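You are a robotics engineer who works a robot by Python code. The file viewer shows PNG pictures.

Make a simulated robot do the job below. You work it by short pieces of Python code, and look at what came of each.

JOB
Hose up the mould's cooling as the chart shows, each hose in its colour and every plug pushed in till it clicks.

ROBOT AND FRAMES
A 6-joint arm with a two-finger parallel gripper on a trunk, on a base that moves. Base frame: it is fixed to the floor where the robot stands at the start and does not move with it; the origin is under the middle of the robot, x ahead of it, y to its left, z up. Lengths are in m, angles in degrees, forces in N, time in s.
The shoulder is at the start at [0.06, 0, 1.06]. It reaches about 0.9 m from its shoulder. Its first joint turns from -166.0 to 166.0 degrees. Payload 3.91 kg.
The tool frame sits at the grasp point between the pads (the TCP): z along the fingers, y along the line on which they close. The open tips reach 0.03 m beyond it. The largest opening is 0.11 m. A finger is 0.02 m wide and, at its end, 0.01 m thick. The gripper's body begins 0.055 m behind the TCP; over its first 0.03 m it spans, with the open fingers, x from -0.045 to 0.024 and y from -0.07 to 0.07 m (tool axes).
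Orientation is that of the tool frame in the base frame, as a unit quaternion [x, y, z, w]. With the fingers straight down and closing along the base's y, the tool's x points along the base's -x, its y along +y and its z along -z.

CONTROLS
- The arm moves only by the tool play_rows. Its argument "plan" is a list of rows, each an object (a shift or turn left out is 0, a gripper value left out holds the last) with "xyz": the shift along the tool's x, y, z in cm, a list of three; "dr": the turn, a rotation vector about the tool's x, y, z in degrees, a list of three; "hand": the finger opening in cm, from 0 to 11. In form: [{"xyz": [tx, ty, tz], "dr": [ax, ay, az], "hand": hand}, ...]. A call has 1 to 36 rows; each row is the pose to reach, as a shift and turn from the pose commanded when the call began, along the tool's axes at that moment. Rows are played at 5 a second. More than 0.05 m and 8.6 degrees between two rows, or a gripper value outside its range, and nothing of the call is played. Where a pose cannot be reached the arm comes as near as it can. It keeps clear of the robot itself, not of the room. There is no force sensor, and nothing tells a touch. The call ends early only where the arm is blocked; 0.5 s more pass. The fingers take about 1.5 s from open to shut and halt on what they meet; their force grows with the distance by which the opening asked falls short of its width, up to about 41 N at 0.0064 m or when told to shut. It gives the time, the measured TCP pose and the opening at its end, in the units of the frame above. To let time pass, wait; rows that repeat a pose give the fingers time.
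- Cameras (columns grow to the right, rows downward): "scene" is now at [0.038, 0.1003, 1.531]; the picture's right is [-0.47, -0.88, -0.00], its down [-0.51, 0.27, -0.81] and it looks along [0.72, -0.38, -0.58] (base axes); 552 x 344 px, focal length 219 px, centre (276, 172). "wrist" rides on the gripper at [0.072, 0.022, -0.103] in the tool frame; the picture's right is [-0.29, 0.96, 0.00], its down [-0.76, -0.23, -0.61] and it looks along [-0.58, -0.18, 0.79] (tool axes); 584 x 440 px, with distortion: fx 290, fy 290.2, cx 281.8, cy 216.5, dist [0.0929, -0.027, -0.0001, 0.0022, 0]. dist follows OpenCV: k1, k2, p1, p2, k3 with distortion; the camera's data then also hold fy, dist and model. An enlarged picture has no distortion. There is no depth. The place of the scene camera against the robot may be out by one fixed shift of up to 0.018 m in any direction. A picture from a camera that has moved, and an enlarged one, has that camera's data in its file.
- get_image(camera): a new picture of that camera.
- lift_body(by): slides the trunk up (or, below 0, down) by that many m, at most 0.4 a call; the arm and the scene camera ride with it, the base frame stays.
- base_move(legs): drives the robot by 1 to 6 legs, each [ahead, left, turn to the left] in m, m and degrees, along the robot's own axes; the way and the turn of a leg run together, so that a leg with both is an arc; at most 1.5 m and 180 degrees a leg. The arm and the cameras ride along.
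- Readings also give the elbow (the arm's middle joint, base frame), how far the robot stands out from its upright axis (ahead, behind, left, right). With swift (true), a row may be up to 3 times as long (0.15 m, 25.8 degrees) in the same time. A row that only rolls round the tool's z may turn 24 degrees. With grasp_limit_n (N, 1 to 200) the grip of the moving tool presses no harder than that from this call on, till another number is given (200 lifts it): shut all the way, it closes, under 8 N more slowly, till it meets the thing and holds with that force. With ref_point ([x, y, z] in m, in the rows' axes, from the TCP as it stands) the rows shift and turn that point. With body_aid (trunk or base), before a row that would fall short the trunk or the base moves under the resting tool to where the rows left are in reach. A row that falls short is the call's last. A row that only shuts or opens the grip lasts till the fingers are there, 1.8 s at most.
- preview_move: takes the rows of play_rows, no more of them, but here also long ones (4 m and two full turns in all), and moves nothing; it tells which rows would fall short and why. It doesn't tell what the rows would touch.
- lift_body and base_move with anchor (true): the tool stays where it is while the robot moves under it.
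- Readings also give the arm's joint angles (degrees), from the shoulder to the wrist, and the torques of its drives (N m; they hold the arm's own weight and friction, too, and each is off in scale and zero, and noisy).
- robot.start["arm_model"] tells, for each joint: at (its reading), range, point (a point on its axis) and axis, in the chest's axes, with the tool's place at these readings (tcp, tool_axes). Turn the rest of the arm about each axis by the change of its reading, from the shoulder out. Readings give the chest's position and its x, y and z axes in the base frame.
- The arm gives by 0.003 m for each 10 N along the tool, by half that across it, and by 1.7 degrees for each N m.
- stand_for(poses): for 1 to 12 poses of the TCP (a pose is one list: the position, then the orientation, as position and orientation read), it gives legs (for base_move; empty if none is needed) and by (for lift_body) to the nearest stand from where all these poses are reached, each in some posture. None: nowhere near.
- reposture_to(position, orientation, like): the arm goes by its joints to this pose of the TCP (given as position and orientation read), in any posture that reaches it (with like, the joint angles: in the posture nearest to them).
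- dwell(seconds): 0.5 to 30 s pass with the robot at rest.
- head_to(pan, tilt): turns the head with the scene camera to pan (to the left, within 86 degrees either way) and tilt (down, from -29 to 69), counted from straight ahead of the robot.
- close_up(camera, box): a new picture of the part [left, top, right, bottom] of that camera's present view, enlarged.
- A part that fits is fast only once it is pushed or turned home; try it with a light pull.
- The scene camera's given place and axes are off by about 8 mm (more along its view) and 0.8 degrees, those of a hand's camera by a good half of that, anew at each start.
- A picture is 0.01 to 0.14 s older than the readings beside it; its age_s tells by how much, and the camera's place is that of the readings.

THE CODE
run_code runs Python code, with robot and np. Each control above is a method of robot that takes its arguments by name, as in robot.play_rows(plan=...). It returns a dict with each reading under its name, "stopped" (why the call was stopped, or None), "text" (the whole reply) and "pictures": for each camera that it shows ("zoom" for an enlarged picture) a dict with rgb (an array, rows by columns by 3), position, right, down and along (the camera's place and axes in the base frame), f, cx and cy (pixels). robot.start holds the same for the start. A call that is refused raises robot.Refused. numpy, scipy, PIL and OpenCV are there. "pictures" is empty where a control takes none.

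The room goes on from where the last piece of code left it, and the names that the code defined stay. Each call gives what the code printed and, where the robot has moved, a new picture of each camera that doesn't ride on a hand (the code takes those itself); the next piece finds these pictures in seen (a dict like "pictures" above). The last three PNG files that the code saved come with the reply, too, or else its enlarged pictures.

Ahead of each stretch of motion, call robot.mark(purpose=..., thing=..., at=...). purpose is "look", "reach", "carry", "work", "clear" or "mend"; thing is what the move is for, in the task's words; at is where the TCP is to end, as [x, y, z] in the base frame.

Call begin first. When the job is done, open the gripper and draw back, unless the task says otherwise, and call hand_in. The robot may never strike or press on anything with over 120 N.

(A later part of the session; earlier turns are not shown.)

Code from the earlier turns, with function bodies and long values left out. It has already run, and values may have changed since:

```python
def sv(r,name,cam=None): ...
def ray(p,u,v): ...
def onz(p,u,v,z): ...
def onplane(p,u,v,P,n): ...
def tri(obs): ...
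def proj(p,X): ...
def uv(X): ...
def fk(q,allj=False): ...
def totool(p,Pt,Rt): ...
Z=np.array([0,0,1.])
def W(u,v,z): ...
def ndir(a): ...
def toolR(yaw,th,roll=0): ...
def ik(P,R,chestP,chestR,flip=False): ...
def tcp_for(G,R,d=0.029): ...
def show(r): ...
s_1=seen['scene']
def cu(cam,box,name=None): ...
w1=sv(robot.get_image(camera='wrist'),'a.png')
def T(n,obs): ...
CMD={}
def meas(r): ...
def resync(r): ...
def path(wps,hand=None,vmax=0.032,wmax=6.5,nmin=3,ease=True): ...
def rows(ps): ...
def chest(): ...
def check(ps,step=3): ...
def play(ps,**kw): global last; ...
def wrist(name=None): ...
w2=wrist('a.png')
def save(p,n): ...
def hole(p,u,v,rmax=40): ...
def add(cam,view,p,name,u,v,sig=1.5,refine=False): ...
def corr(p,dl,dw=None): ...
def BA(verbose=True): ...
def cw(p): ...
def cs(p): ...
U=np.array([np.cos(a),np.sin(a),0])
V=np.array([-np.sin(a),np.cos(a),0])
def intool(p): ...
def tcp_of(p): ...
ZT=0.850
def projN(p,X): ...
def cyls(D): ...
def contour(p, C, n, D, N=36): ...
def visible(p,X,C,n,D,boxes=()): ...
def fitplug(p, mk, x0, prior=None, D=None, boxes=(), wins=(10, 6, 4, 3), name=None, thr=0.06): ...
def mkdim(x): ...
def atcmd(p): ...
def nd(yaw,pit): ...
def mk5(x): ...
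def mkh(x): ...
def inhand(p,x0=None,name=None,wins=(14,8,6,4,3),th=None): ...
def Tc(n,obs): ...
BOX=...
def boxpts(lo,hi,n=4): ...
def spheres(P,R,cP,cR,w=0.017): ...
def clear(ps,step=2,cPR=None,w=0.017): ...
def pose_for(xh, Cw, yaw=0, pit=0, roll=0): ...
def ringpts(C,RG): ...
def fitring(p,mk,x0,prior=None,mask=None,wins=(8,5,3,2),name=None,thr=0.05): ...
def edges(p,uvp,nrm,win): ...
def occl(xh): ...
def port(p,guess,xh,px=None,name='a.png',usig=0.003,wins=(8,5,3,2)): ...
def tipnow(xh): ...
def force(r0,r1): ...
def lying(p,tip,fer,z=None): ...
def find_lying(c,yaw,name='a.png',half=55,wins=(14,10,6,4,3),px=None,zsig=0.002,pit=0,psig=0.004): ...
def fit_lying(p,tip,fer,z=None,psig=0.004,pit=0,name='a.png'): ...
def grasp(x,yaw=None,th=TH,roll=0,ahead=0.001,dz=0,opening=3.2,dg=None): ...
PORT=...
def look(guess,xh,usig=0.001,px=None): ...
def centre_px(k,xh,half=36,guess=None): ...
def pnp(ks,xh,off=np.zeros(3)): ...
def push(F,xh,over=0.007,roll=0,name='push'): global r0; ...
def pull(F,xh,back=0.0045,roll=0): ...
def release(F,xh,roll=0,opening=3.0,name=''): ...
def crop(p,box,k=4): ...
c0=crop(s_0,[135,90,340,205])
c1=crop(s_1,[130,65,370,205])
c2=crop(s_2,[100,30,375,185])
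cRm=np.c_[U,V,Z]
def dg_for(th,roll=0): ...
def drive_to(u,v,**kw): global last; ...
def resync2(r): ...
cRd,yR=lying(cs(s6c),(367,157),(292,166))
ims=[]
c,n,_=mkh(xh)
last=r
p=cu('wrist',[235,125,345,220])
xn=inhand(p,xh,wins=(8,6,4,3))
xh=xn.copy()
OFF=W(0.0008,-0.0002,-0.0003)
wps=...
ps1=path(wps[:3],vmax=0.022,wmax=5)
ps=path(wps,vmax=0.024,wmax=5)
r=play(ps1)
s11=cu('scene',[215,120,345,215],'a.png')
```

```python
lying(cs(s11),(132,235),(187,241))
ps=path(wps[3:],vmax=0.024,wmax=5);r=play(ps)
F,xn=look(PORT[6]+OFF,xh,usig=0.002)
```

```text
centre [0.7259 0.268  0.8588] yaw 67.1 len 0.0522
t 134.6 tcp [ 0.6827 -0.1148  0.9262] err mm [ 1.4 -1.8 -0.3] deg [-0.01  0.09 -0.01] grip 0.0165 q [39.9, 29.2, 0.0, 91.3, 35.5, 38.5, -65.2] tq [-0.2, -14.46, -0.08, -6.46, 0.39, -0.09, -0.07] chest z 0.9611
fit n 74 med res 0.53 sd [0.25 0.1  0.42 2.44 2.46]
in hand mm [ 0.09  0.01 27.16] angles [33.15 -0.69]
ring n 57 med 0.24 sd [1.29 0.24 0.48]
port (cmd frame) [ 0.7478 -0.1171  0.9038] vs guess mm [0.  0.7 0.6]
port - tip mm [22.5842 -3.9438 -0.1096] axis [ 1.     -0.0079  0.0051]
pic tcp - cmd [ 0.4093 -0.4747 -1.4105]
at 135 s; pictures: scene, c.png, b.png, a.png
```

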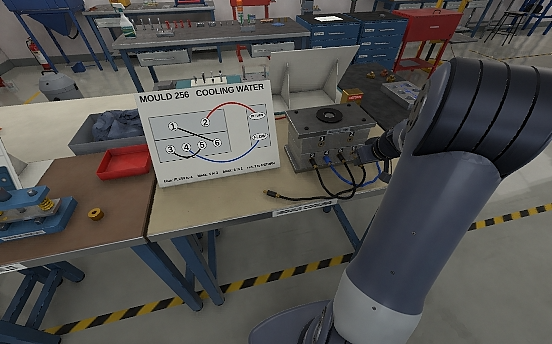

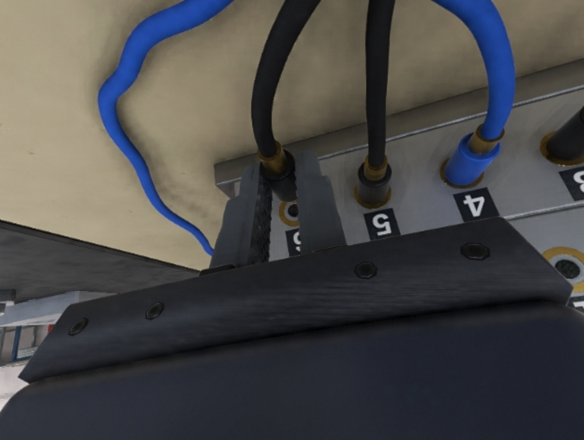

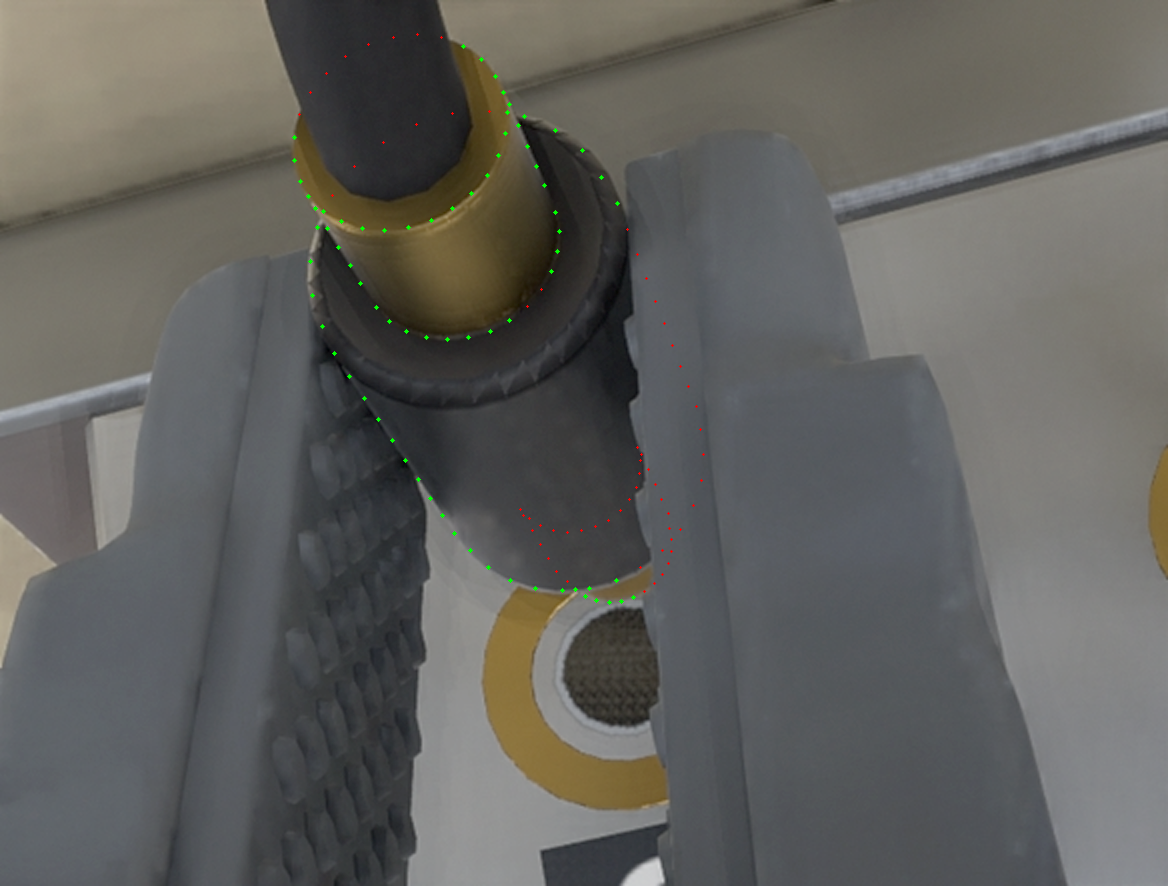

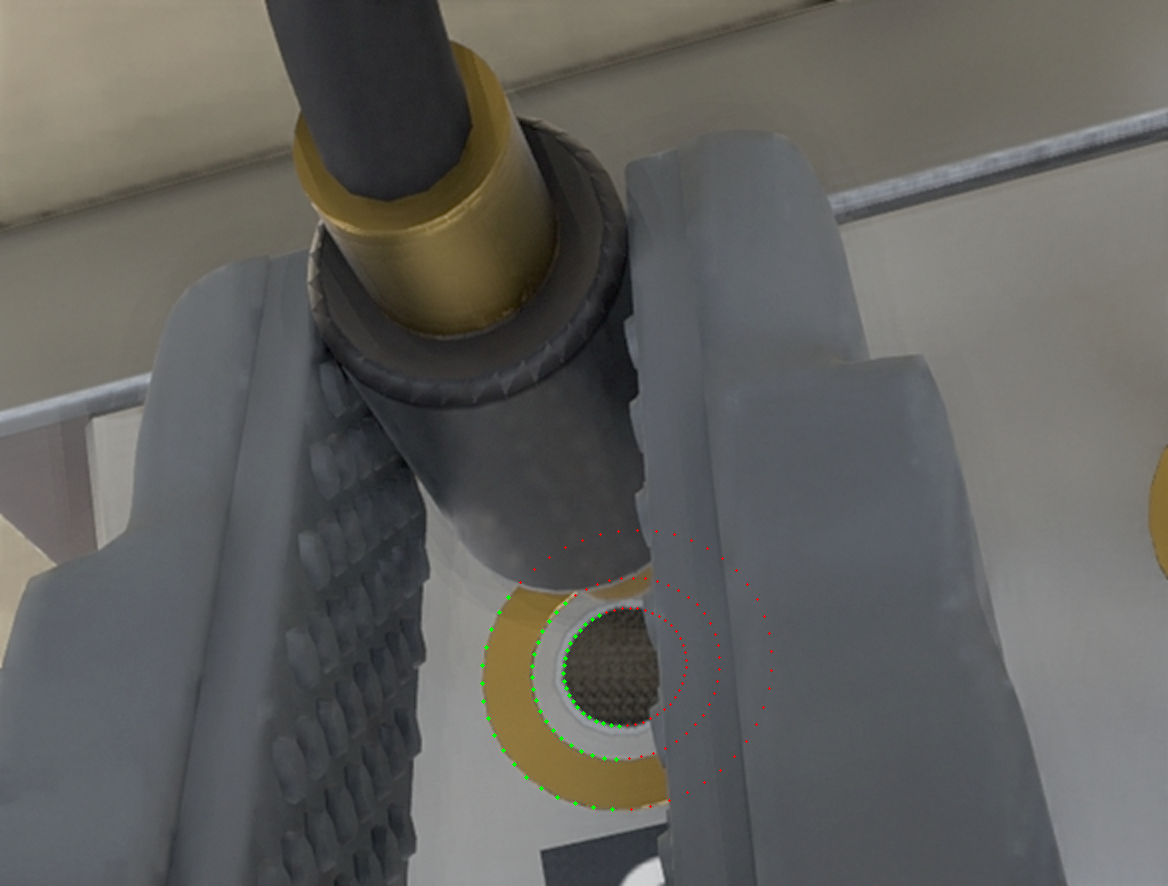

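```python
xh=xn.copy();xh[4]*=0.6;F=F+0.0005*Z
pa=push(F,xh,name='push black plug into port 6')
```

```text
t 137.0 tcp [ 0.7173 -0.118   0.9271] err mm [-7.7 -0.7 -0. ] deg [0.22 0.69 0.16] grip 0.0165 q [37.1, 33.5, 0.0, 84.0, 31.1, 40.7, -58.4] tq [-7.6, -15.07, 0.04, -13.22, 2.61, -2.57, -0.12] chest z 0.9615
force [24.1 -0.1 -1.5]
pic tcp - cmd [-7.9304 -1.1182  0.9223]
at 137 s; pictures: scene, a.png
```

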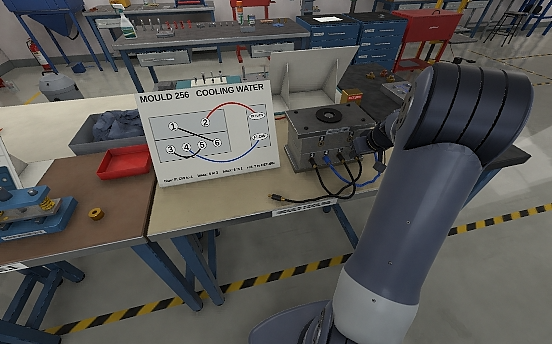

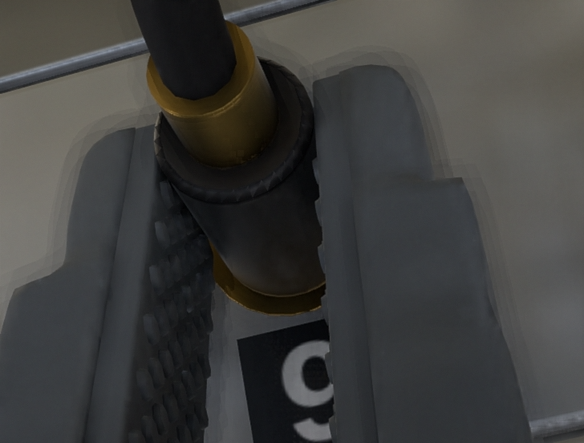

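```python
pb=pull(F,xh,back=0.0062)
s12b=cu('scene',[260,140,390,221],'c.png')
```

```text
t 138.0 tcp [ 0.7176 -0.1185  0.927 ] err mm [ 5.8 -1.3 -0.1] deg [-0.12 -0.58 -0.  ] grip 0.0165 q [37.6, 32.7, 0.0, 85.8, 33.7, 38.9, -61.2] tq [1.52, -15.34, -0.05, -3.59, -0.57, 0.99, -0.09] chest z 0.9601
force [-10.1   1.5   1.8]
pic tcp - cmd [ 4.0284  0.0225 -0.9079]
at 138 s; pictures: scene, b.png, c.png
```

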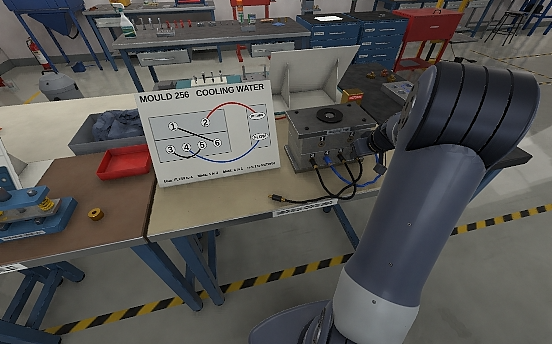

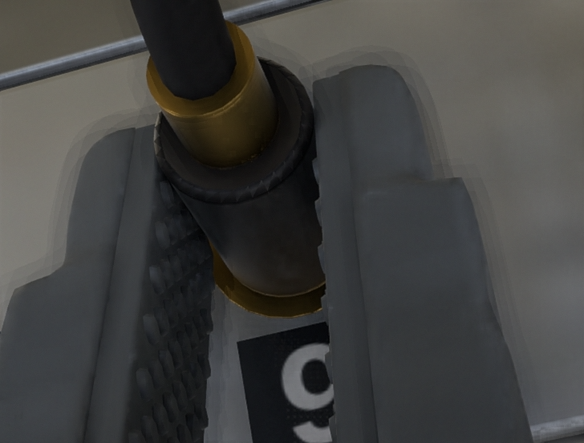

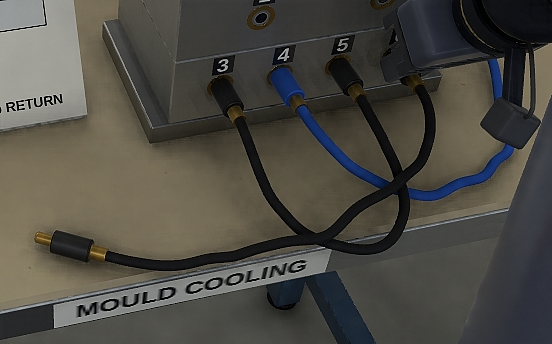

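```python
cA,yA=lying(cs(s12b),(35,237),(107,256))
BOX['plug6']=([0.704,-0.127,0.894],[0.747,-0.108,0.913]);BOX['hoses']=([0.585,-0.125,0.85],[0.704,0.05,0.905])
rel,P1,R1=release(F+0.0007*U,xh,name='black plug in port 6')
Rg=toolR(yA,33);Pg=tcp_for(cA+0.001*ndir(yA),Rg,0.028)
wps=[(P1-0.04*R1[:,2],R1),(W(.655,-0.03,.985),toolR(22,33)),(W(.635,0.10,.965),toolR(yA-10,33)),(Pg-0.048*Rg[:,2],Rg)]
r=play(rel)
robot.mark(purpose='reach',thing='rear black hose, free plug',at=Pg.tolist())
ps=path(wps,hand=3.3,vmax=0.033,wmax=7);clear(ps,w=0.032);clear([(Pg,Rg,0)])
r=play(ps)
pL=find_lying(cA,yA);print(projN(atcmd(pL),np.array([cA,cA+0.029*ndir(yA),cA-0.027*ndir(yA)])))
```

```text
centre [0.6514 0.1875 0.8588] yaw 56.8 len 0.0568
t 138.7 tcp [ 0.7186 -0.1176  0.9262] err mm [ 1.5 -0.4 -0.9] deg [ 0.12 -0.06  0.09] grip 0.0305 q [37.3, 33.1, 0.0, 84.9, 32.6, 39.6, -60.0] tq [-0.09, -15.18, 0.09, -6.82, 0.19, -0.14, -0.05] chest z 0.9602
0 [ 0.713 -0.117  0.934] [ 38.  32.  85.  32.  41. -59.] [(0, 'finger', 'plug6'), (9, 'finger', 'mould'), (10, 'finger', 'plug5'), (13, 'finger', 'hoses')]
2 [ 0.68  -0.103  0.972] [ 40.  25.  88.  32.  47. -63.] []
4 [ 0.659 -0.046  0.984] [ 38.  19.  93.  35.  53. -74.] []
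6 [0.647 0.011 0.983] [ 34.  17.  97.  36.  57. -84.] []
8 [0.638 0.074 0.972] [ 27.  14. 102.  37.  58. -89.] []
10 [0.631 0.131 0.946] [ 20.  15. 106.  40.  55. -96.] []
12 [0.629 0.154 0.923] [  17.   18.  108.   41.   52. -100.] []
0 [0.644 0.176 0.882] [  13.   24.  109.   46.   45. -104.] [(2, 'finger', 'table'), (21, 'cam', 'hoses')]
t 141.8 tcp [0.6308 0.1534 0.9225] err mm [ 1.6 -0.3 -0. ] deg [ 0.19  0.   -0.08] grip 0.0333 q [17.2, 18.1, 0.0, 107.9, 41.8, 52.6, -100.5] tq [-0.02, -10.39, -0.06, -5.35, 0.53, 0.23, -0.04] chest z 0.9602
pic tcp - cmd [-0.1469  0.3244 -0.1044]
[[294.0385 221.0736]
 [331.2758 307.4772]
 [248.5627 115.5539]]
at 142 s; pictures: scene, c.png, b.png
```

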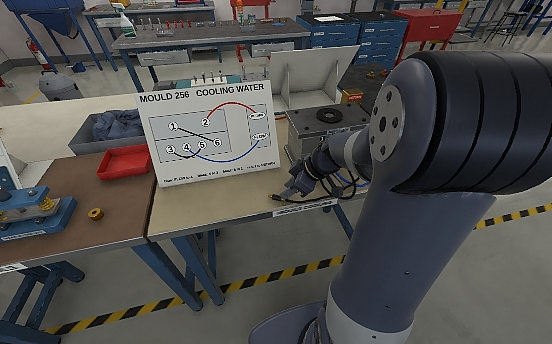

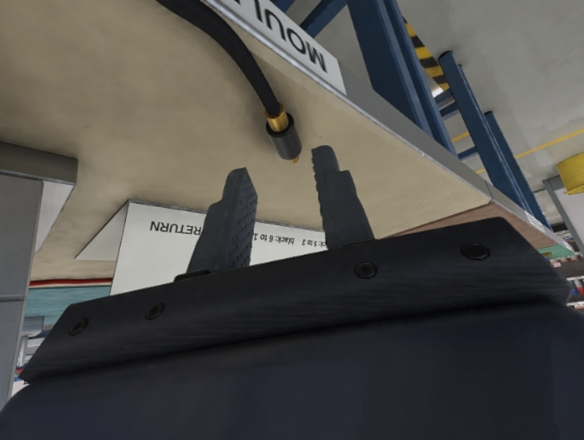

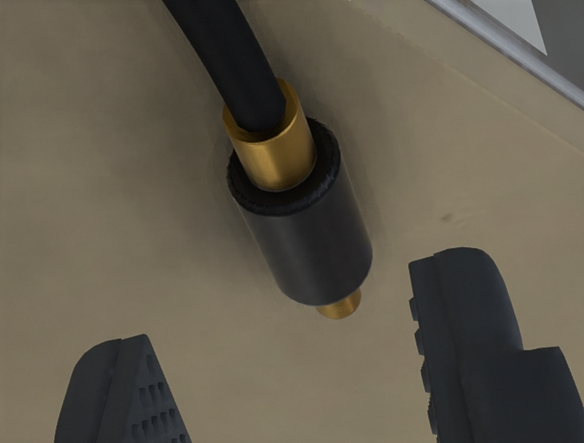

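```python
x=fit_lying(pL,(338,300),(261,112),z=ZT+0.0092,name='c.png',psig=0.01)
assert abs(x[2]-0.859)<0.003 and abs(x[4])<0.05
xh=grasp(x,th=33,dz=-0.0004,dg=0.028,opening=3.3,ahead=0)
```

```text
centre [0.649  0.1873 0.8592] yaw 56.7 len 0.0538
fit n 100 med res 0.49 sd [0.38 0.45 0.4  1.61 3.2 ]
plug [0.6494 0.1878 0.8587] [56.7 -0.5]
t 144.0 tcp [0.6428 0.1747 0.8823] err mm [ 1.8 -0.3  0.5] deg [0.27 0.07 0.11] grip 0.0165 q [13.2, 23.9, 0.0, 109.4, 46.8, 45.2, -104.3] tq [-0.55, -11.44, 0.16, -4.49, 0.4, 0.27, -0.05] chest z 0.9602
fit n 70 med res 1.08 sd [0.29 0.1  0.47 3.71 3.01]
in hand mm [ 1.01  0.33 24.9 ] angles [31.83  0.19]
at 144 s; pictures: scene, c.png, b.png, a.png
```

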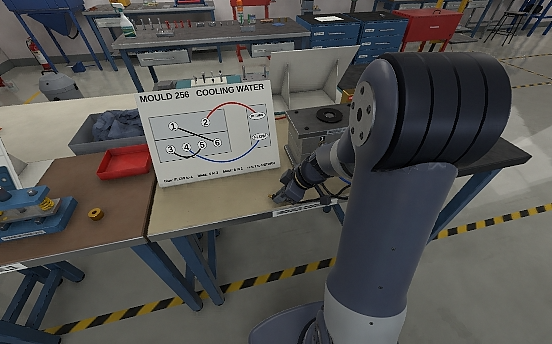

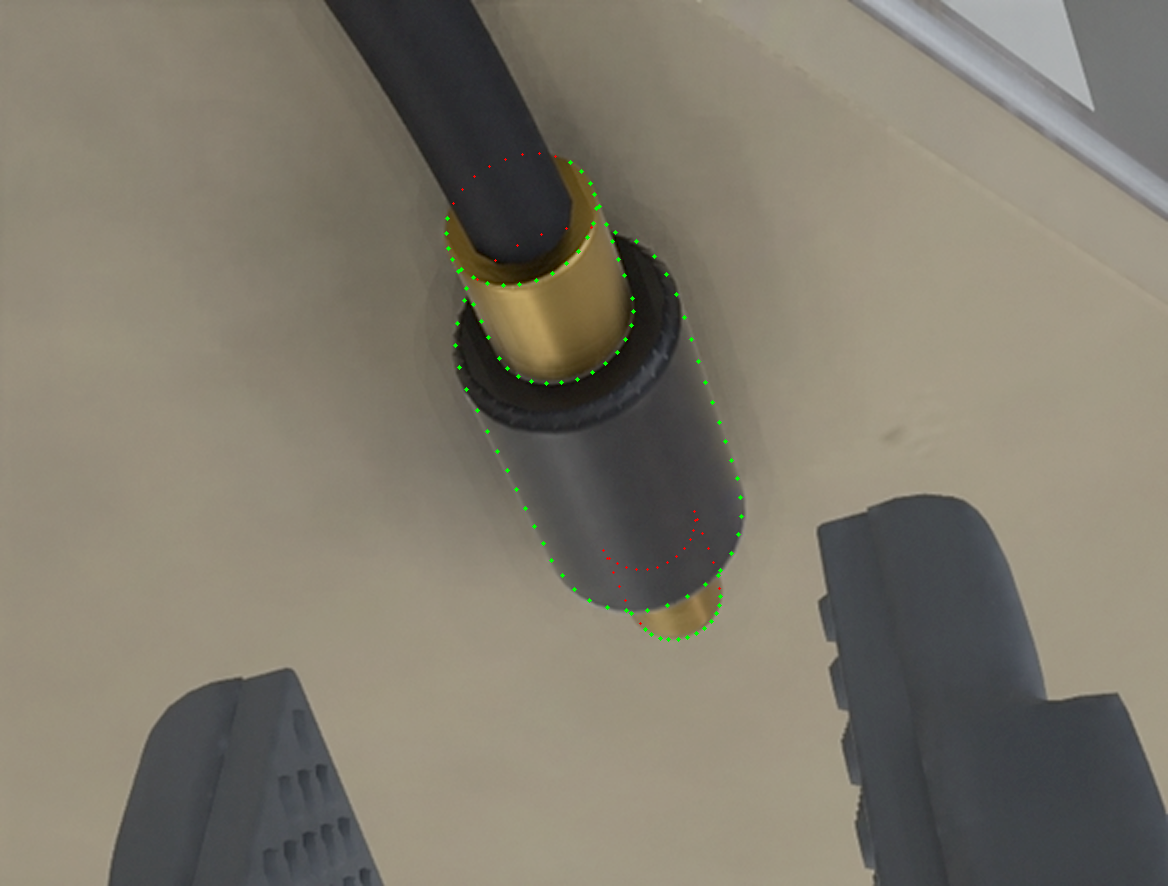

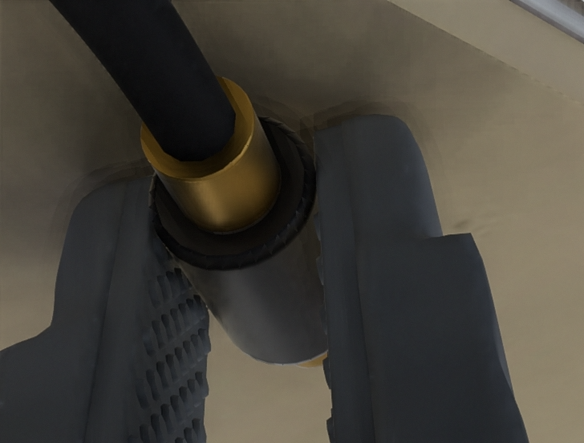

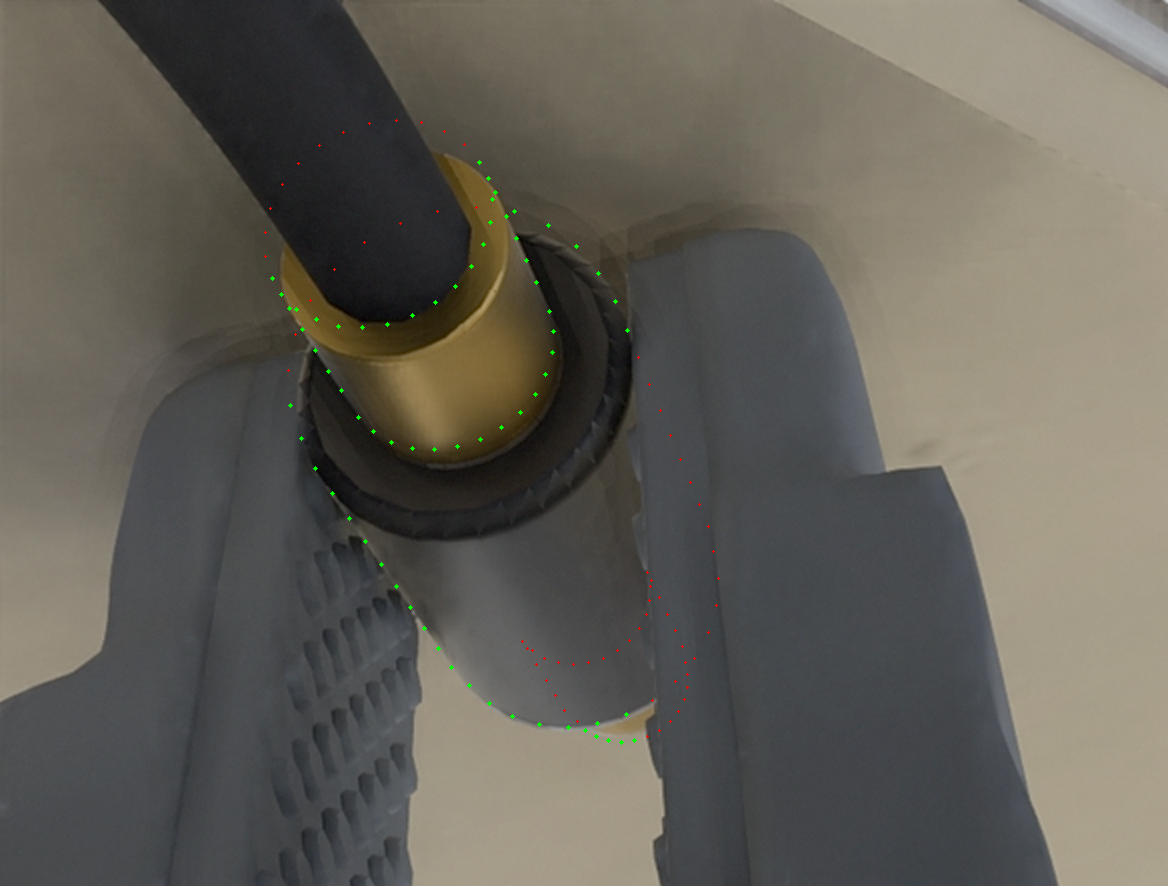

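```python
p=cu('wrist',[235,125,345,220]);xh=inhand(p,[-0.0008,0,0.0268,np.radians(33.3),0],wins=(8,6,4,3));xh[4]*=0.5
assert abs(np.degrees(xh[3])-33)<1.5
robot.mark(purpose='carry',thing='black hose plug to port 1',at=pose_for(xh,PORT[1]-0.015*U)[0].tolist())
wps=[pose_for(xh,W(.65,.178,.895),55),pose_for(xh,W(.665,.10,.96),32),pose_for(xh,W(.683,.035,.972),7),pose_for(xh,PORT[1]+OFF-0.050*U+0.005*V+0.001*Z)]
ps=path(wps,vmax=0.028,wmax=6);clear(ps,3);clear([pose_for(xh,PORT[1]-0.014*U)+(0,)])
r=play(ps)
F,xn=look(PORT[1]+OFF,xh,usig=0.002)
```

```text
fit n 74 med res 0.46 sd [0.23 0.08 0.38 2.38 2.21]
in hand mm [-0.24  0.26 26.09] angles [33.76 -0.34]
0 [0.641 0.174 0.889] [  13.   23.  109.   46.   46. -103.] [(8, 'finger', 'table')]
3 [0.645 0.137 0.953] [ 18.  15. 106.  41.  52. -90.] []
6 [0.654 0.086 0.983] [ 23.  12. 103.  36.  49. -73.] []
9 [0.664 0.044 0.993] [ 24.  11. 102.  30.  43. -55.] []
12 [0.683 0.017 0.99 ] [ 24.  14. 100.  22.  38. -39.] []
0 [0.718 0.012 0.989] [ 22.  19.  94.  21.  38. -36.] [(4, 'finger', 'mould'), (16, 'finger', 'top')]
t 147.0 tcp [0.684  0.0172 0.9887] err mm [ 0.9  0.3 -1.1] deg [ 0.25 -0.06 -0.14] grip 0.0165 q [23.7, 14.1, 0.0, 99.5, 22.8, 37.3, -39.2] tq [-0.54, -10.97, 0.12, -6.58, 0.29, -0.52, -0.08] chest z 0.9602
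fit n 70 med res 0.52 sd [0.26 0.1  0.44 2.57 2.49]
in hand mm [-0.49  0.16 26.46] angles [33.5  -0.12]
ring n 54 med 0.25 sd [1.32 0.25 0.48]
port (cmd frame) [0.7477 0.0122 0.9672] vs guess mm [-0.1  0.   0. ]
port - tip mm [20.4618 -4.9285 -0.9512] axis [1.     0.0009 0.0045]
pic tcp - cmd [ 1.7325  0.1774 -1.9205]
at 147 s; pictures: scene, c.png, b.png, a.png
```

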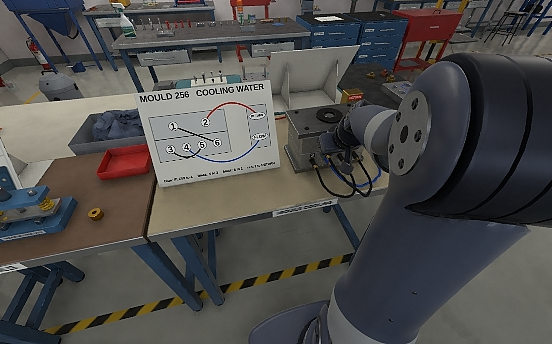

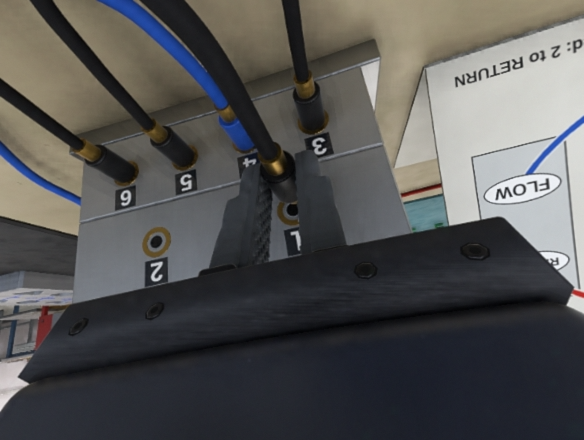

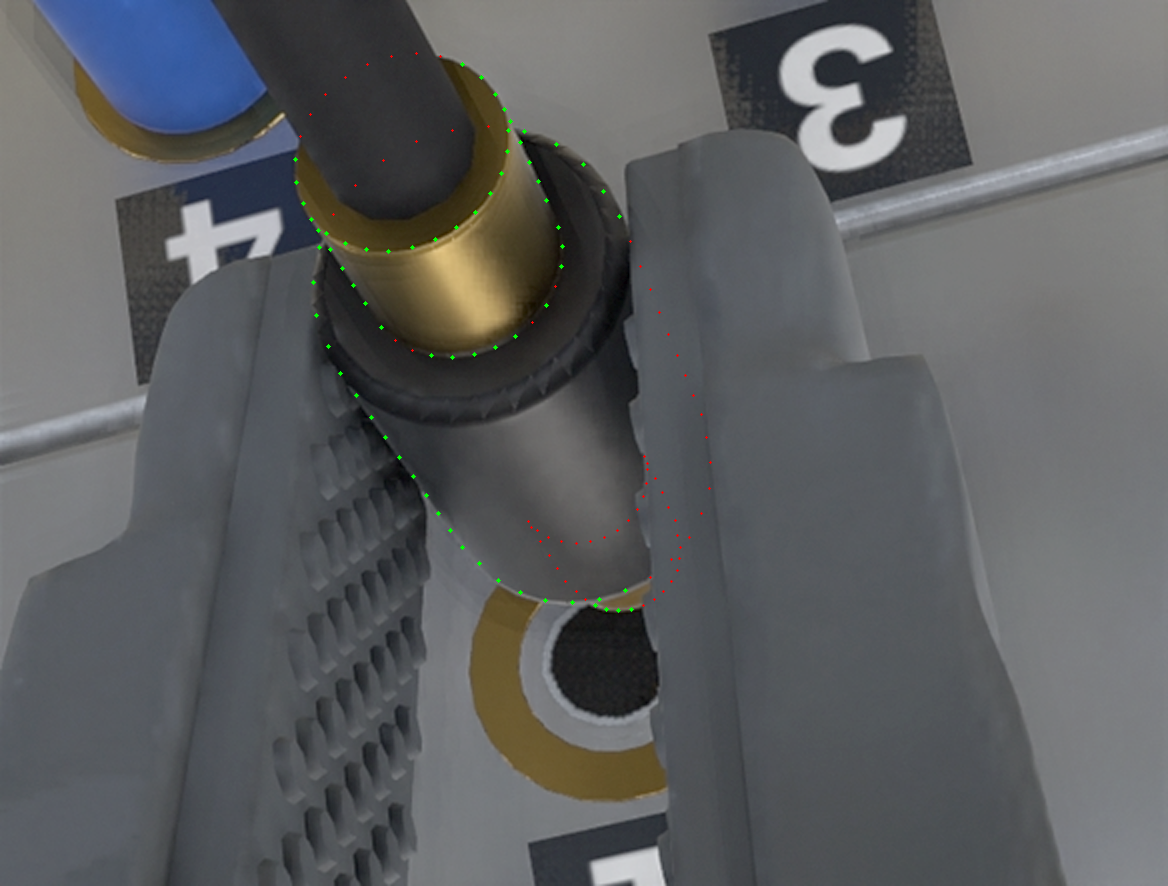

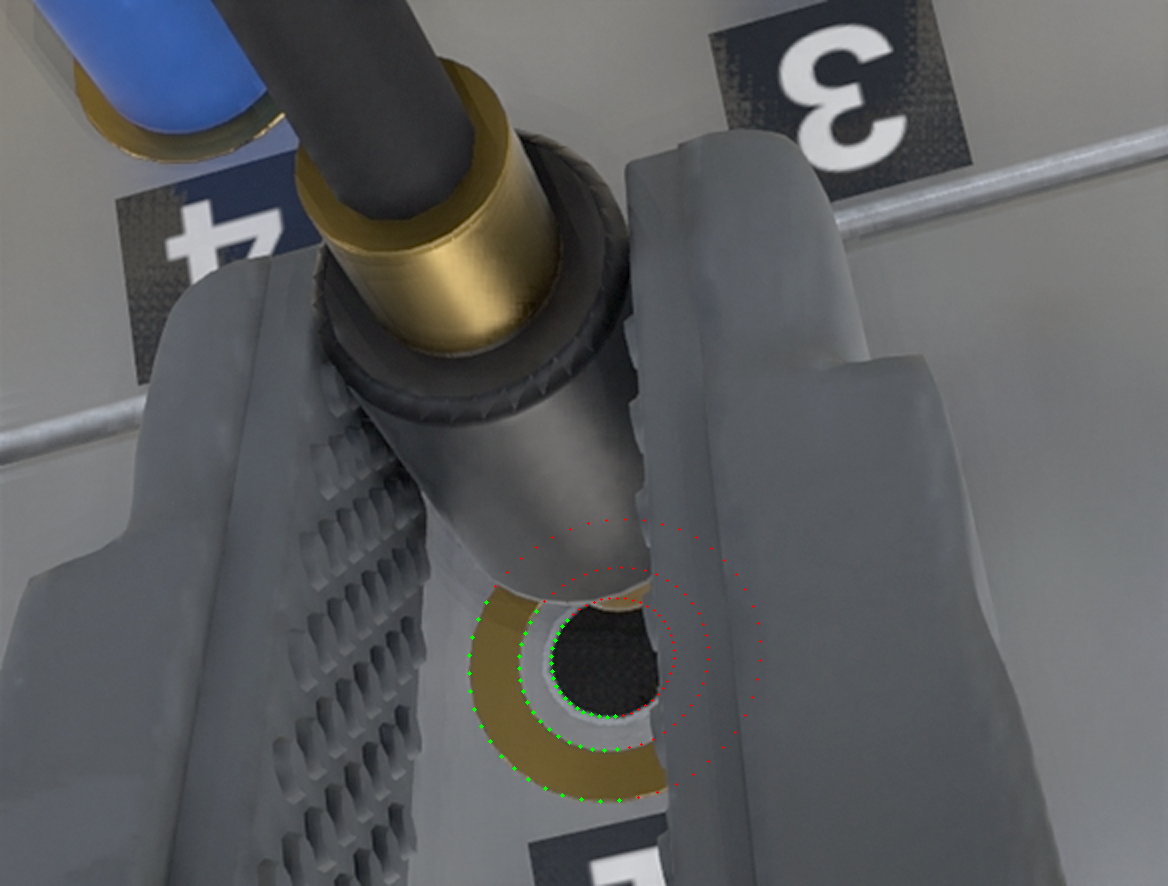

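```python
xh=xn.copy();xh[4]*=0.6;F=F+0.0006*Z
pa=push(F,xh,name='push black plug into port 1')
```

```text
t 148.9 tcp [0.7164 0.0132 0.9909] err mm [-8.3  1.2  1.3] deg [ 0.23  0.42 -0.01] grip 0.0165 q [22.1, 19.1, 0.0, 92.9, 20.1, 39.1, -35.4] tq [-3.62, -9.24, 0.03, -12.44, 1.34, -3.2, -0.15] chest z 0.9608
force [18.9 -0.2 -2.2]
pic tcp - cmd [-8.703   0.4906  0.7802]
at 149 s; pictures: scene, a.png
```

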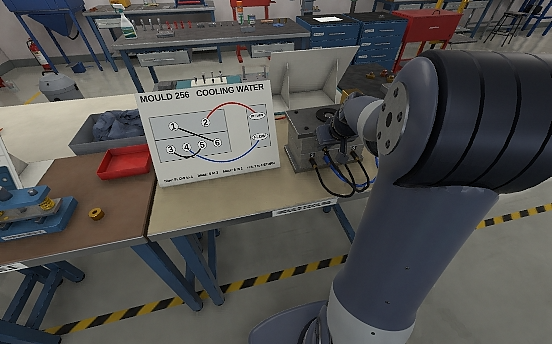

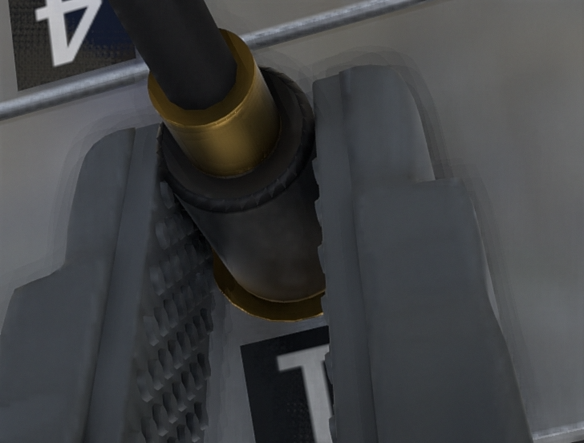

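```python
F=F+0.0005*Z
pb=pull(F,xh,back=0.0068)
s13b=cu('scene',[280,130,400,215],'c.png')
```

```text
t 149.9 tcp [0.7147 0.0125 0.9899] err mm [ 3.9  0.5 -0.2] deg [-0.06 -0.63 -0.04] grip 0.0165 q [22.4, 18.2, 0.0, 94.3, 21.4, 37.6, -37.0] tq [1.17, -11.64, 0.01, -3.52, -0.3, 0.73, -0.15] chest z 0.9614
force [-9.4 -0.4  0.7]
pic tcp - cmd [ 5.6915  1.353  -0.6937]
at 150 s; pictures: scene, b.png, c.png
```

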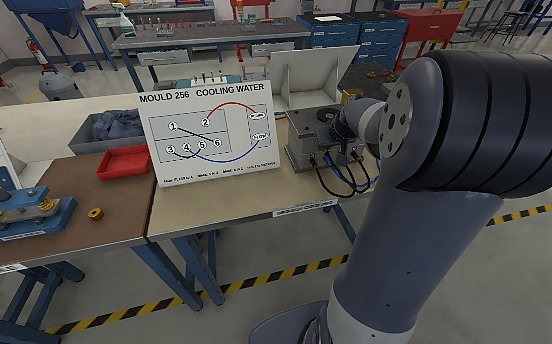

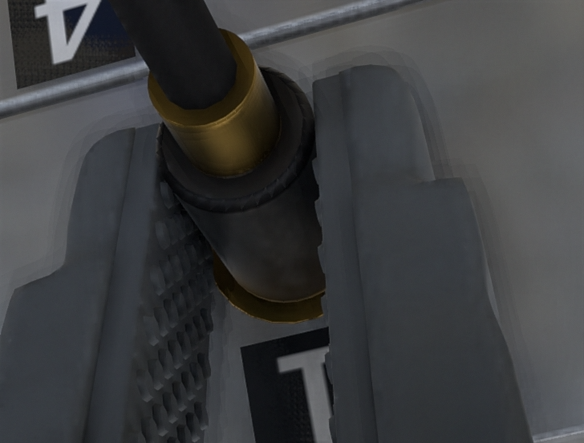

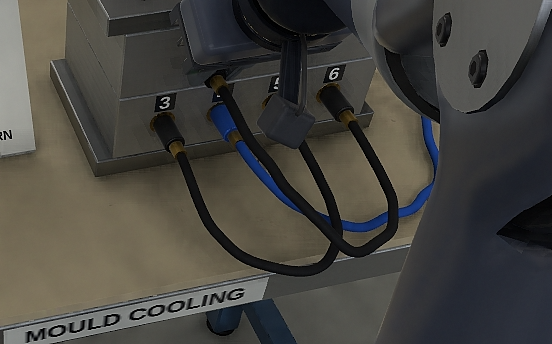

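```python
BOX['plug1']=([0.704,0.003,0.958],[0.747,0.022,0.977])
rel,P1,R1=release(F+0.0005*U,xh,name='black plug in port 1')
r=play(rel+[(P1-s*R1[:,2],R1,3.2) for s in(0.008,0.025,0.042,0.05)])
s_7=seen['scene'];s14b=cu('scene',[280,130,400,215],'a.png')
robot.mark(purpose='reach',thing='red hose, right plug',at=W(1.123,-0.023,0.883).tolist())
r=robot.lift_body(by=round(last['trunk travel left (down, up)'][1]-0.005,3));last=r;show(r);resync2(r)
s15b=cu('scene',[270,150,390,235],'b.png')
X,e=tri([(cw(w1),277,173),(cw(w2),155,72)]);print('dark corner',uv(X),e)
X,e=tri([(cw(w1),283,175),(cw(w2),158,80)]);print('our corner',uv(X),e)
save(crop(w1,[220,140,340,230],5),'c.png')
```

```text
t 151.9 tcp [0.6911 0.0127 1.0325] err mm [2.3 0.7 0.7] deg [0.16 0.03 0.07] grip 0.0323 q [24.0, 12.3, 0.0, 93.3, 19.4, 45.2, -35.2] tq [-0.51, -9.54, 0.04, -7.26, 0.3, -0.47, -0.03] chest z 0.9608
{'stopped': None, 'time_s': 154.8, 'position': [0.6547, -0.2172, 1.2175], 'orientation': [0.161, 0.944, -0.047, 0.284], 'grip_width': 0.0323, 'joint angles': [24.0, 12.1, 0.0, 93.1, 19.2, 45.5, -34.9], 'robot x, y, heading': [0.2336, 0.0935, -20.3], 'chest position': [0.2301, 0.0944, 1.1439], 'head pan, tilt': [-13.9, 44.1]}
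dark corner [ 0.6181 -0.3836  0.811 ] [0.0012, 0.0012]
our corner [ 0.6091 -0.3672  0.844 ] [0.0013, 0.0013]
at 155 s; pictures: scene, a.png, b.png, c.png
```

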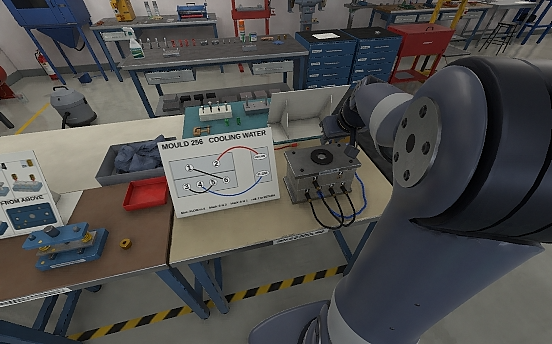

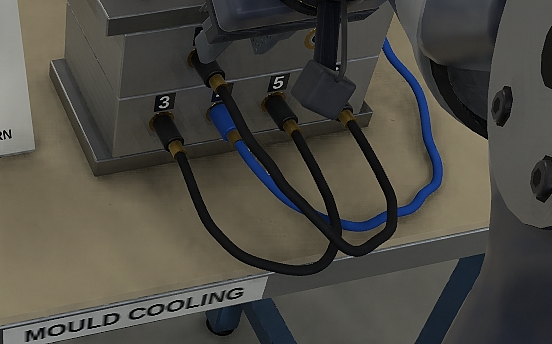

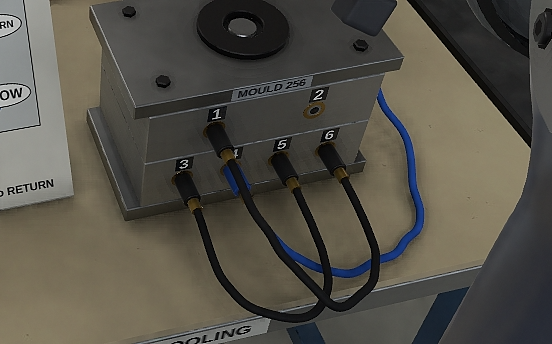

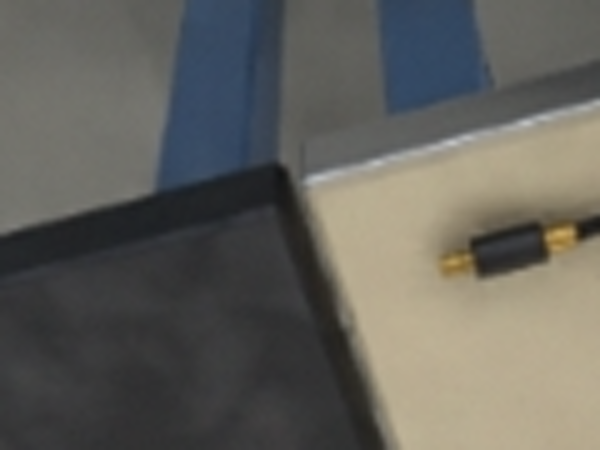

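```python
Tc('C apex',[(s14b,356,254),(s15b,340,307)])
for n,(u,v) in dict(nut1=(429,116),nut2=(449,115),nut3=(458,128),trayFL=(412,103),trayFR=(445,96),trayBL=(386,66),darkFL=(405,203),ourFR=(400,203)).items():
    pass
s_8=seen['scene']
for n,(u,v) in dict(nut1=(430,146),nut2=(446,147),nut3=(455,156),trayFL=(409,138),trayFR=(439,133),trayBL=(384,112),darkFL=(417,215),ourFR=(412,216),ourBR=(352,134)).items(): print(n,uv(onz(cs(s_1),u,v,0.855)))
print('blue',[uv(onz(cs(s15b),u,v,0.856)).round(3) for u,v in[(345,273),(392,254),(419,225),(414,170)]])
BOX['hoses']=([0.565,-0.125,0.85],[0.704,0.05,0.93])
for bu,bv in[(0.372,-0.03),(0.372,0.0),(0.38,-0.03)]:
    cPR=(W(bu,bv,1.144),cRm);print('--- base',bu,bv)
    for th,roll in[(20,6),(25,6),(25,8),(28,6)]:
        R=toolR(-91,th,roll);print('red',th,roll,end=' ');clear([(tcp_for(cRd,R,dg_for(th)),R,0)],cPR=cPR,w=.03)
```

```text
C apex [ 0.5728 -0.0451  0.9048] [0.001, 0.001]
nut1 [ 0.9541 -0.6685  0.855 ]
nut2 [ 0.9352 -0.7379  0.855 ]
nut3 [ 0.8694 -0.7323  0.855 ]
trayFL [ 1.0295 -0.6074  0.855 ]
trayFR [ 1.0452 -0.7828  0.855 ]
trayBL [ 1.2887 -0.612   0.855 ]
darkFL [ 0.6038 -0.3724  0.855 ]
ourFR [ 0.6027 -0.3527  0.855 ]
ourBR [ 1.1074 -0.3417  0.855 ]
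blue [array([ 0.631, -0.091,  0.856]), array([ 0.64 , -0.146,  0.856]), array([ 0.665, -0.191,  0.856]), array([ 0.732, -0.224,  0.856])]
--- base 0.372 -0.03
red 20 6 0 [ 1.121 -0.023  0.883] [ -7.  86.  21. -22.  72. 105.] [(0, 'finger', 'table')]
red 25 6 0 [ 1.121 -0.021  0.883] [ -8.  88.  18. -27.  74. 108.] [(0, 'finger', 'table')]
red 25 8 0 [ 1.12  -0.021  0.883] [ -8.  86.  22. -28.  71. 110.] [(0, 'finger', 'table')]
red 28 6 0 [ 1.121 -0.02   0.883] [ -9.  89.  16. -29.  76. 109.] [(0, 'finger', 'table')]
--- base 0.372 0.0
red 20 6 0 [ 1.121 -0.023  0.883] [ -4.  85.  22. -22.  70. 103.] [(0, 'finger', 'table')]
red 25 6 0 [ 1.121 -0.021  0.883] [ -6.  87.  20. -27.  72. 106.] [(0, 'finger', 'table')]
red 25 8 0 [ 1.12  -0.021  0.883] [ -6.  85.  24. -28.  68. 108.] [(0, 'finger', 'table')]
red 28 6 0 [ 1.121 -0.02   0.883] [ -7.  88.  19. -30.  74. 108.] [(0, 'finger', 'table'), (21, 'fore', 'ch7')]
--- base 0.38 -0.03
red 20 6 0 [ 1.121 -0.023  0.883] [ -7.  84.  25. -22.  69. 106.] [(0, 'finger', 'table')]
red 25 6 0 [ 1.121 -0.021  0.883] [ -8.  86.  23. -27.  72. 109.] [(0, 'finger', 'table')]
red 25 8 0 [ 1.12  -0.021  0.883] [ -8.  84.  27. -28.  68. 111.] [(0, 'finger', 'table')]
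red 28 6 0 [ 1.121 -0.02   0.883] [ -9.  87.  21. -30.  74. 111.] [(0, 'finger', 'table')]
at 155 s; pictures: none, as the robot has not moved
```

```python
print('gap',uv(onz(cw(w1),220+306/5,140+186/5,0.85)),uv(onz(cw(w1),220+280/5,140+205/5,0.85)))
r=drive_to(0.377,-0.02);resync2(r)
s16=cu('scene',[210,110,302,167],'a.png')
```

```text
gap [ 0.6082 -0.3711  0.85  ] [ 0.6134 -0.3839  0.85  ]
{'stopped': None, 'time_s': 156.9, 'position': [0.7715, -0.4536, 1.2179], 'orientation': [0.158, 0.944, -0.046, 0.285], 'grip_width': 0.0323, 'joint angles': [24.0, 12.1, 0.0, 93.0, 19.3, 45.6, -35.0], 'robot x, y, heading': [0.349, -0.1435, -20.1], 'chest position': [0.3466, -0.1431, 1.1432], 'head pan, tilt': [-13.9, 44.1]}
base [ 0.3769 -0.0191  0.    ] tcp [ 0.8785 -0.1708  1.2179]
at 157 s; pictures: scene, a.png
```

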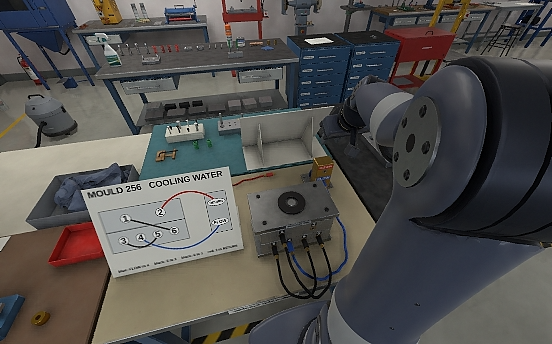

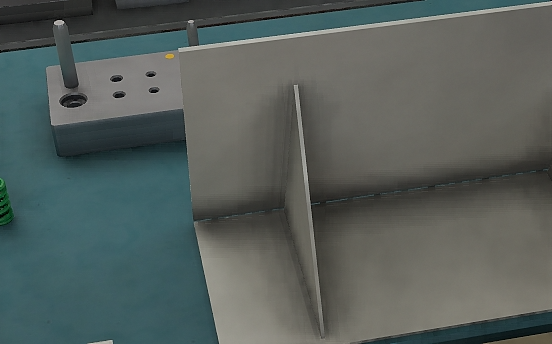

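```python
Tc('wTL',[(c0,476,49),(c1,557,55),(c2,671,45),(s16,179,49)]);print('rib foot',uv(onz(cs(s16),323,337,0.855)))
s16b=cu('scene',[222,150,314,207],'a.png')
Rg=toolR(-91,22,5);Pg=tcp_for(cRd+0.001*ndir(-91),Rg,dg_for(22))
wps=[(W(1.0,-0.11,1.12),toolR(-55,26,3)),(W(1.085,-0.025,1.0),toolR(-86,22,5)),(Pg-0.045*Rg[:,2],Rg)]
ps=path(wps,hand=3.0,vmax=0.033,wmax=7);clear(ps,w=0.03);clear([(Pg,Rg,0)],w=.03)
print(robot.preview_move(plan=rows(ps+[(Pg,Rg,3.0)]))['text'])
```

```text
wTL [1.2185 0.0644 1.1208] [0.0042, 0.0012, 0.0028, 0.0013]
rib foot [ 1.194  -0.0191  0.855 ]
0 [ 0.882 -0.17   1.216] [ 23.  13.  93.  18.  45. -32.] []
2 [ 0.908 -0.163  1.202] [18. 16. 90.  6. 42. -8.] []
4 [ 0.938 -0.149  1.179] [11. 22. 86. -9. 43. 21.] []
6 [ 0.969 -0.13   1.151] [  6.  30.  80. -19.  47.  45.] []
8 [ 1.   -0.11  1.12] [  2.  38.  72. -23.  53.  64.] []
10 [ 1.032 -0.08   1.082] [ -2.  48.  62. -25.  60.  81.] []
12 [ 1.063 -0.044  1.037] [ -6.  58.  50. -24.  67.  95.] []
14 [ 1.093 -0.02   0.984] [ -8.  69.  37. -24.  72. 103.] []
16 [ 1.115 -0.008  0.932] [ -8.  80.  25. -23.  75. 105.] []
17 [ 1.118 -0.007  0.925] [ -8.  82.  22. -23.  76. 105.] []
0 [ 1.121 -0.023  0.883] [ -7.  87.  20. -24.  73. 105.] [(0, 'finger', 'table')]
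every row is in reach
at 157 s; pictures: scene, a.png
```

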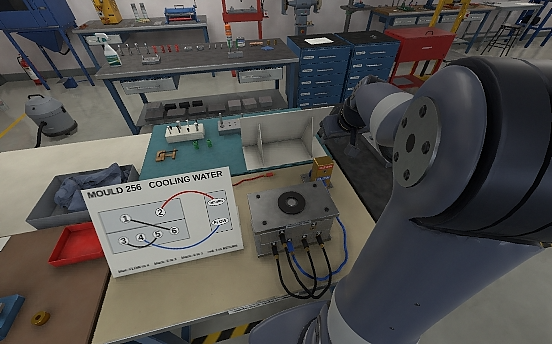

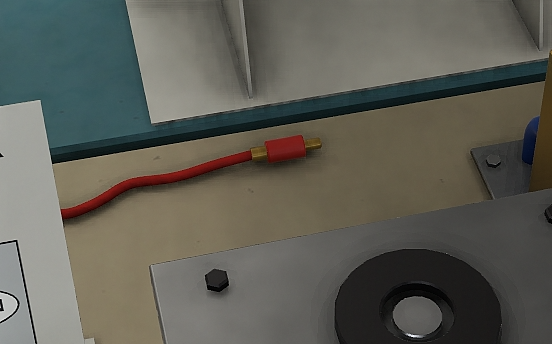

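```python
cRd,yR=lying(cs(s16b),(321,143),(250,155))
r=play(ps)
pL=find_lying(cRd,yR,half=58);print(projN(atcmd(pL),np.array([cRd,cRd+0.029*ndir(yR),cRd-0.027*ndir(yR)])))
```

```text
centre [ 1.1246 -0.0313  0.8588] yaw -91.1 len 0.0567
t 161.1 tcp [ 1.1185 -0.0068  0.9248] err mm [ 0.4 -0.3  0.1] deg [-0.15  0.48 -0.29] grip 0.0305 q [-8.4, 81.7, 0.0, 22.2, -23.3, 76.2, 105.5] tq [-0.16, -25.43, 0.09, -6.35, -0.44, -0.02, -0.04] chest z 1.1434
pic tcp - cmd [-1.5978 -0.3598  0.925 ]
[[295.255  219.8053]
 [334.8261 327.0007]
 [247.814   91.2912]]
at 161 s; pictures: scene, c.png, b.png
```

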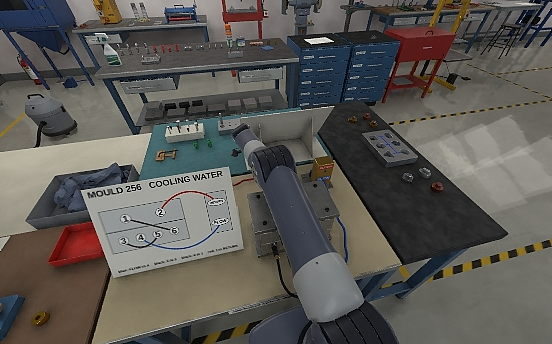

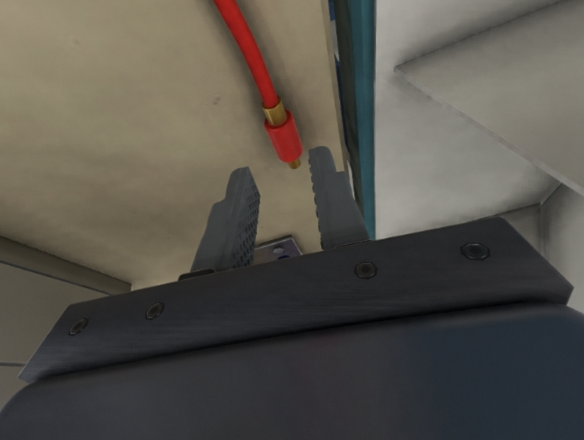

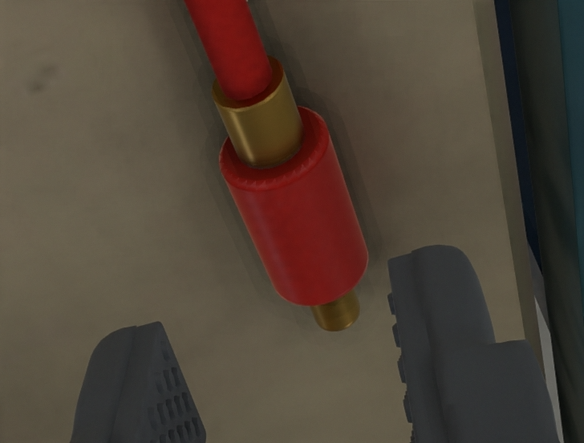

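```python
x=fit_lying(pL,(336,315),(249,82),z=ZT+0.0088,name='c.png')
assert abs(x[2]-0.859)<0.003
s_9=seen['scene']
xh=grasp(x,th=22,roll=5,dz=0.0006,dg=dg_for(22),opening=3.0,ahead=0)
m1=cu('scene',[295,140,387,197],'c.png')
```

```text
centre [ 1.1255 -0.029   0.8588] yaw -90.7 len 0.0543
fit n 104 med res 0.28 sd [0.05 0.54 0.54 1.45 4.57]
plug [ 1.1257 -0.0274  0.8605] [-90.2  -1.6]
t 163.3 tcp [ 1.1248 -0.0164  0.8839] err mm [ 1.2  1.1 -1.6] deg [-0.1   0.19 -0.11] grip 0.0163 q [-7.4, 86.9, 0.0, 18.4, -23.4, 74.0, 104.4] tq [-0.69, -25.14, -0.13, -7.11, -0.4, 0.14, -0.03] chest z 1.1434
fit n 70 med res 0.63 sd [0.26 0.1  0.46 3.61 2.47]
in hand mm [ 0.48  0.33 26.42] angles [21.76 -0.05]
at 163 s; pictures: scene, b.png, a.png, c.png
```

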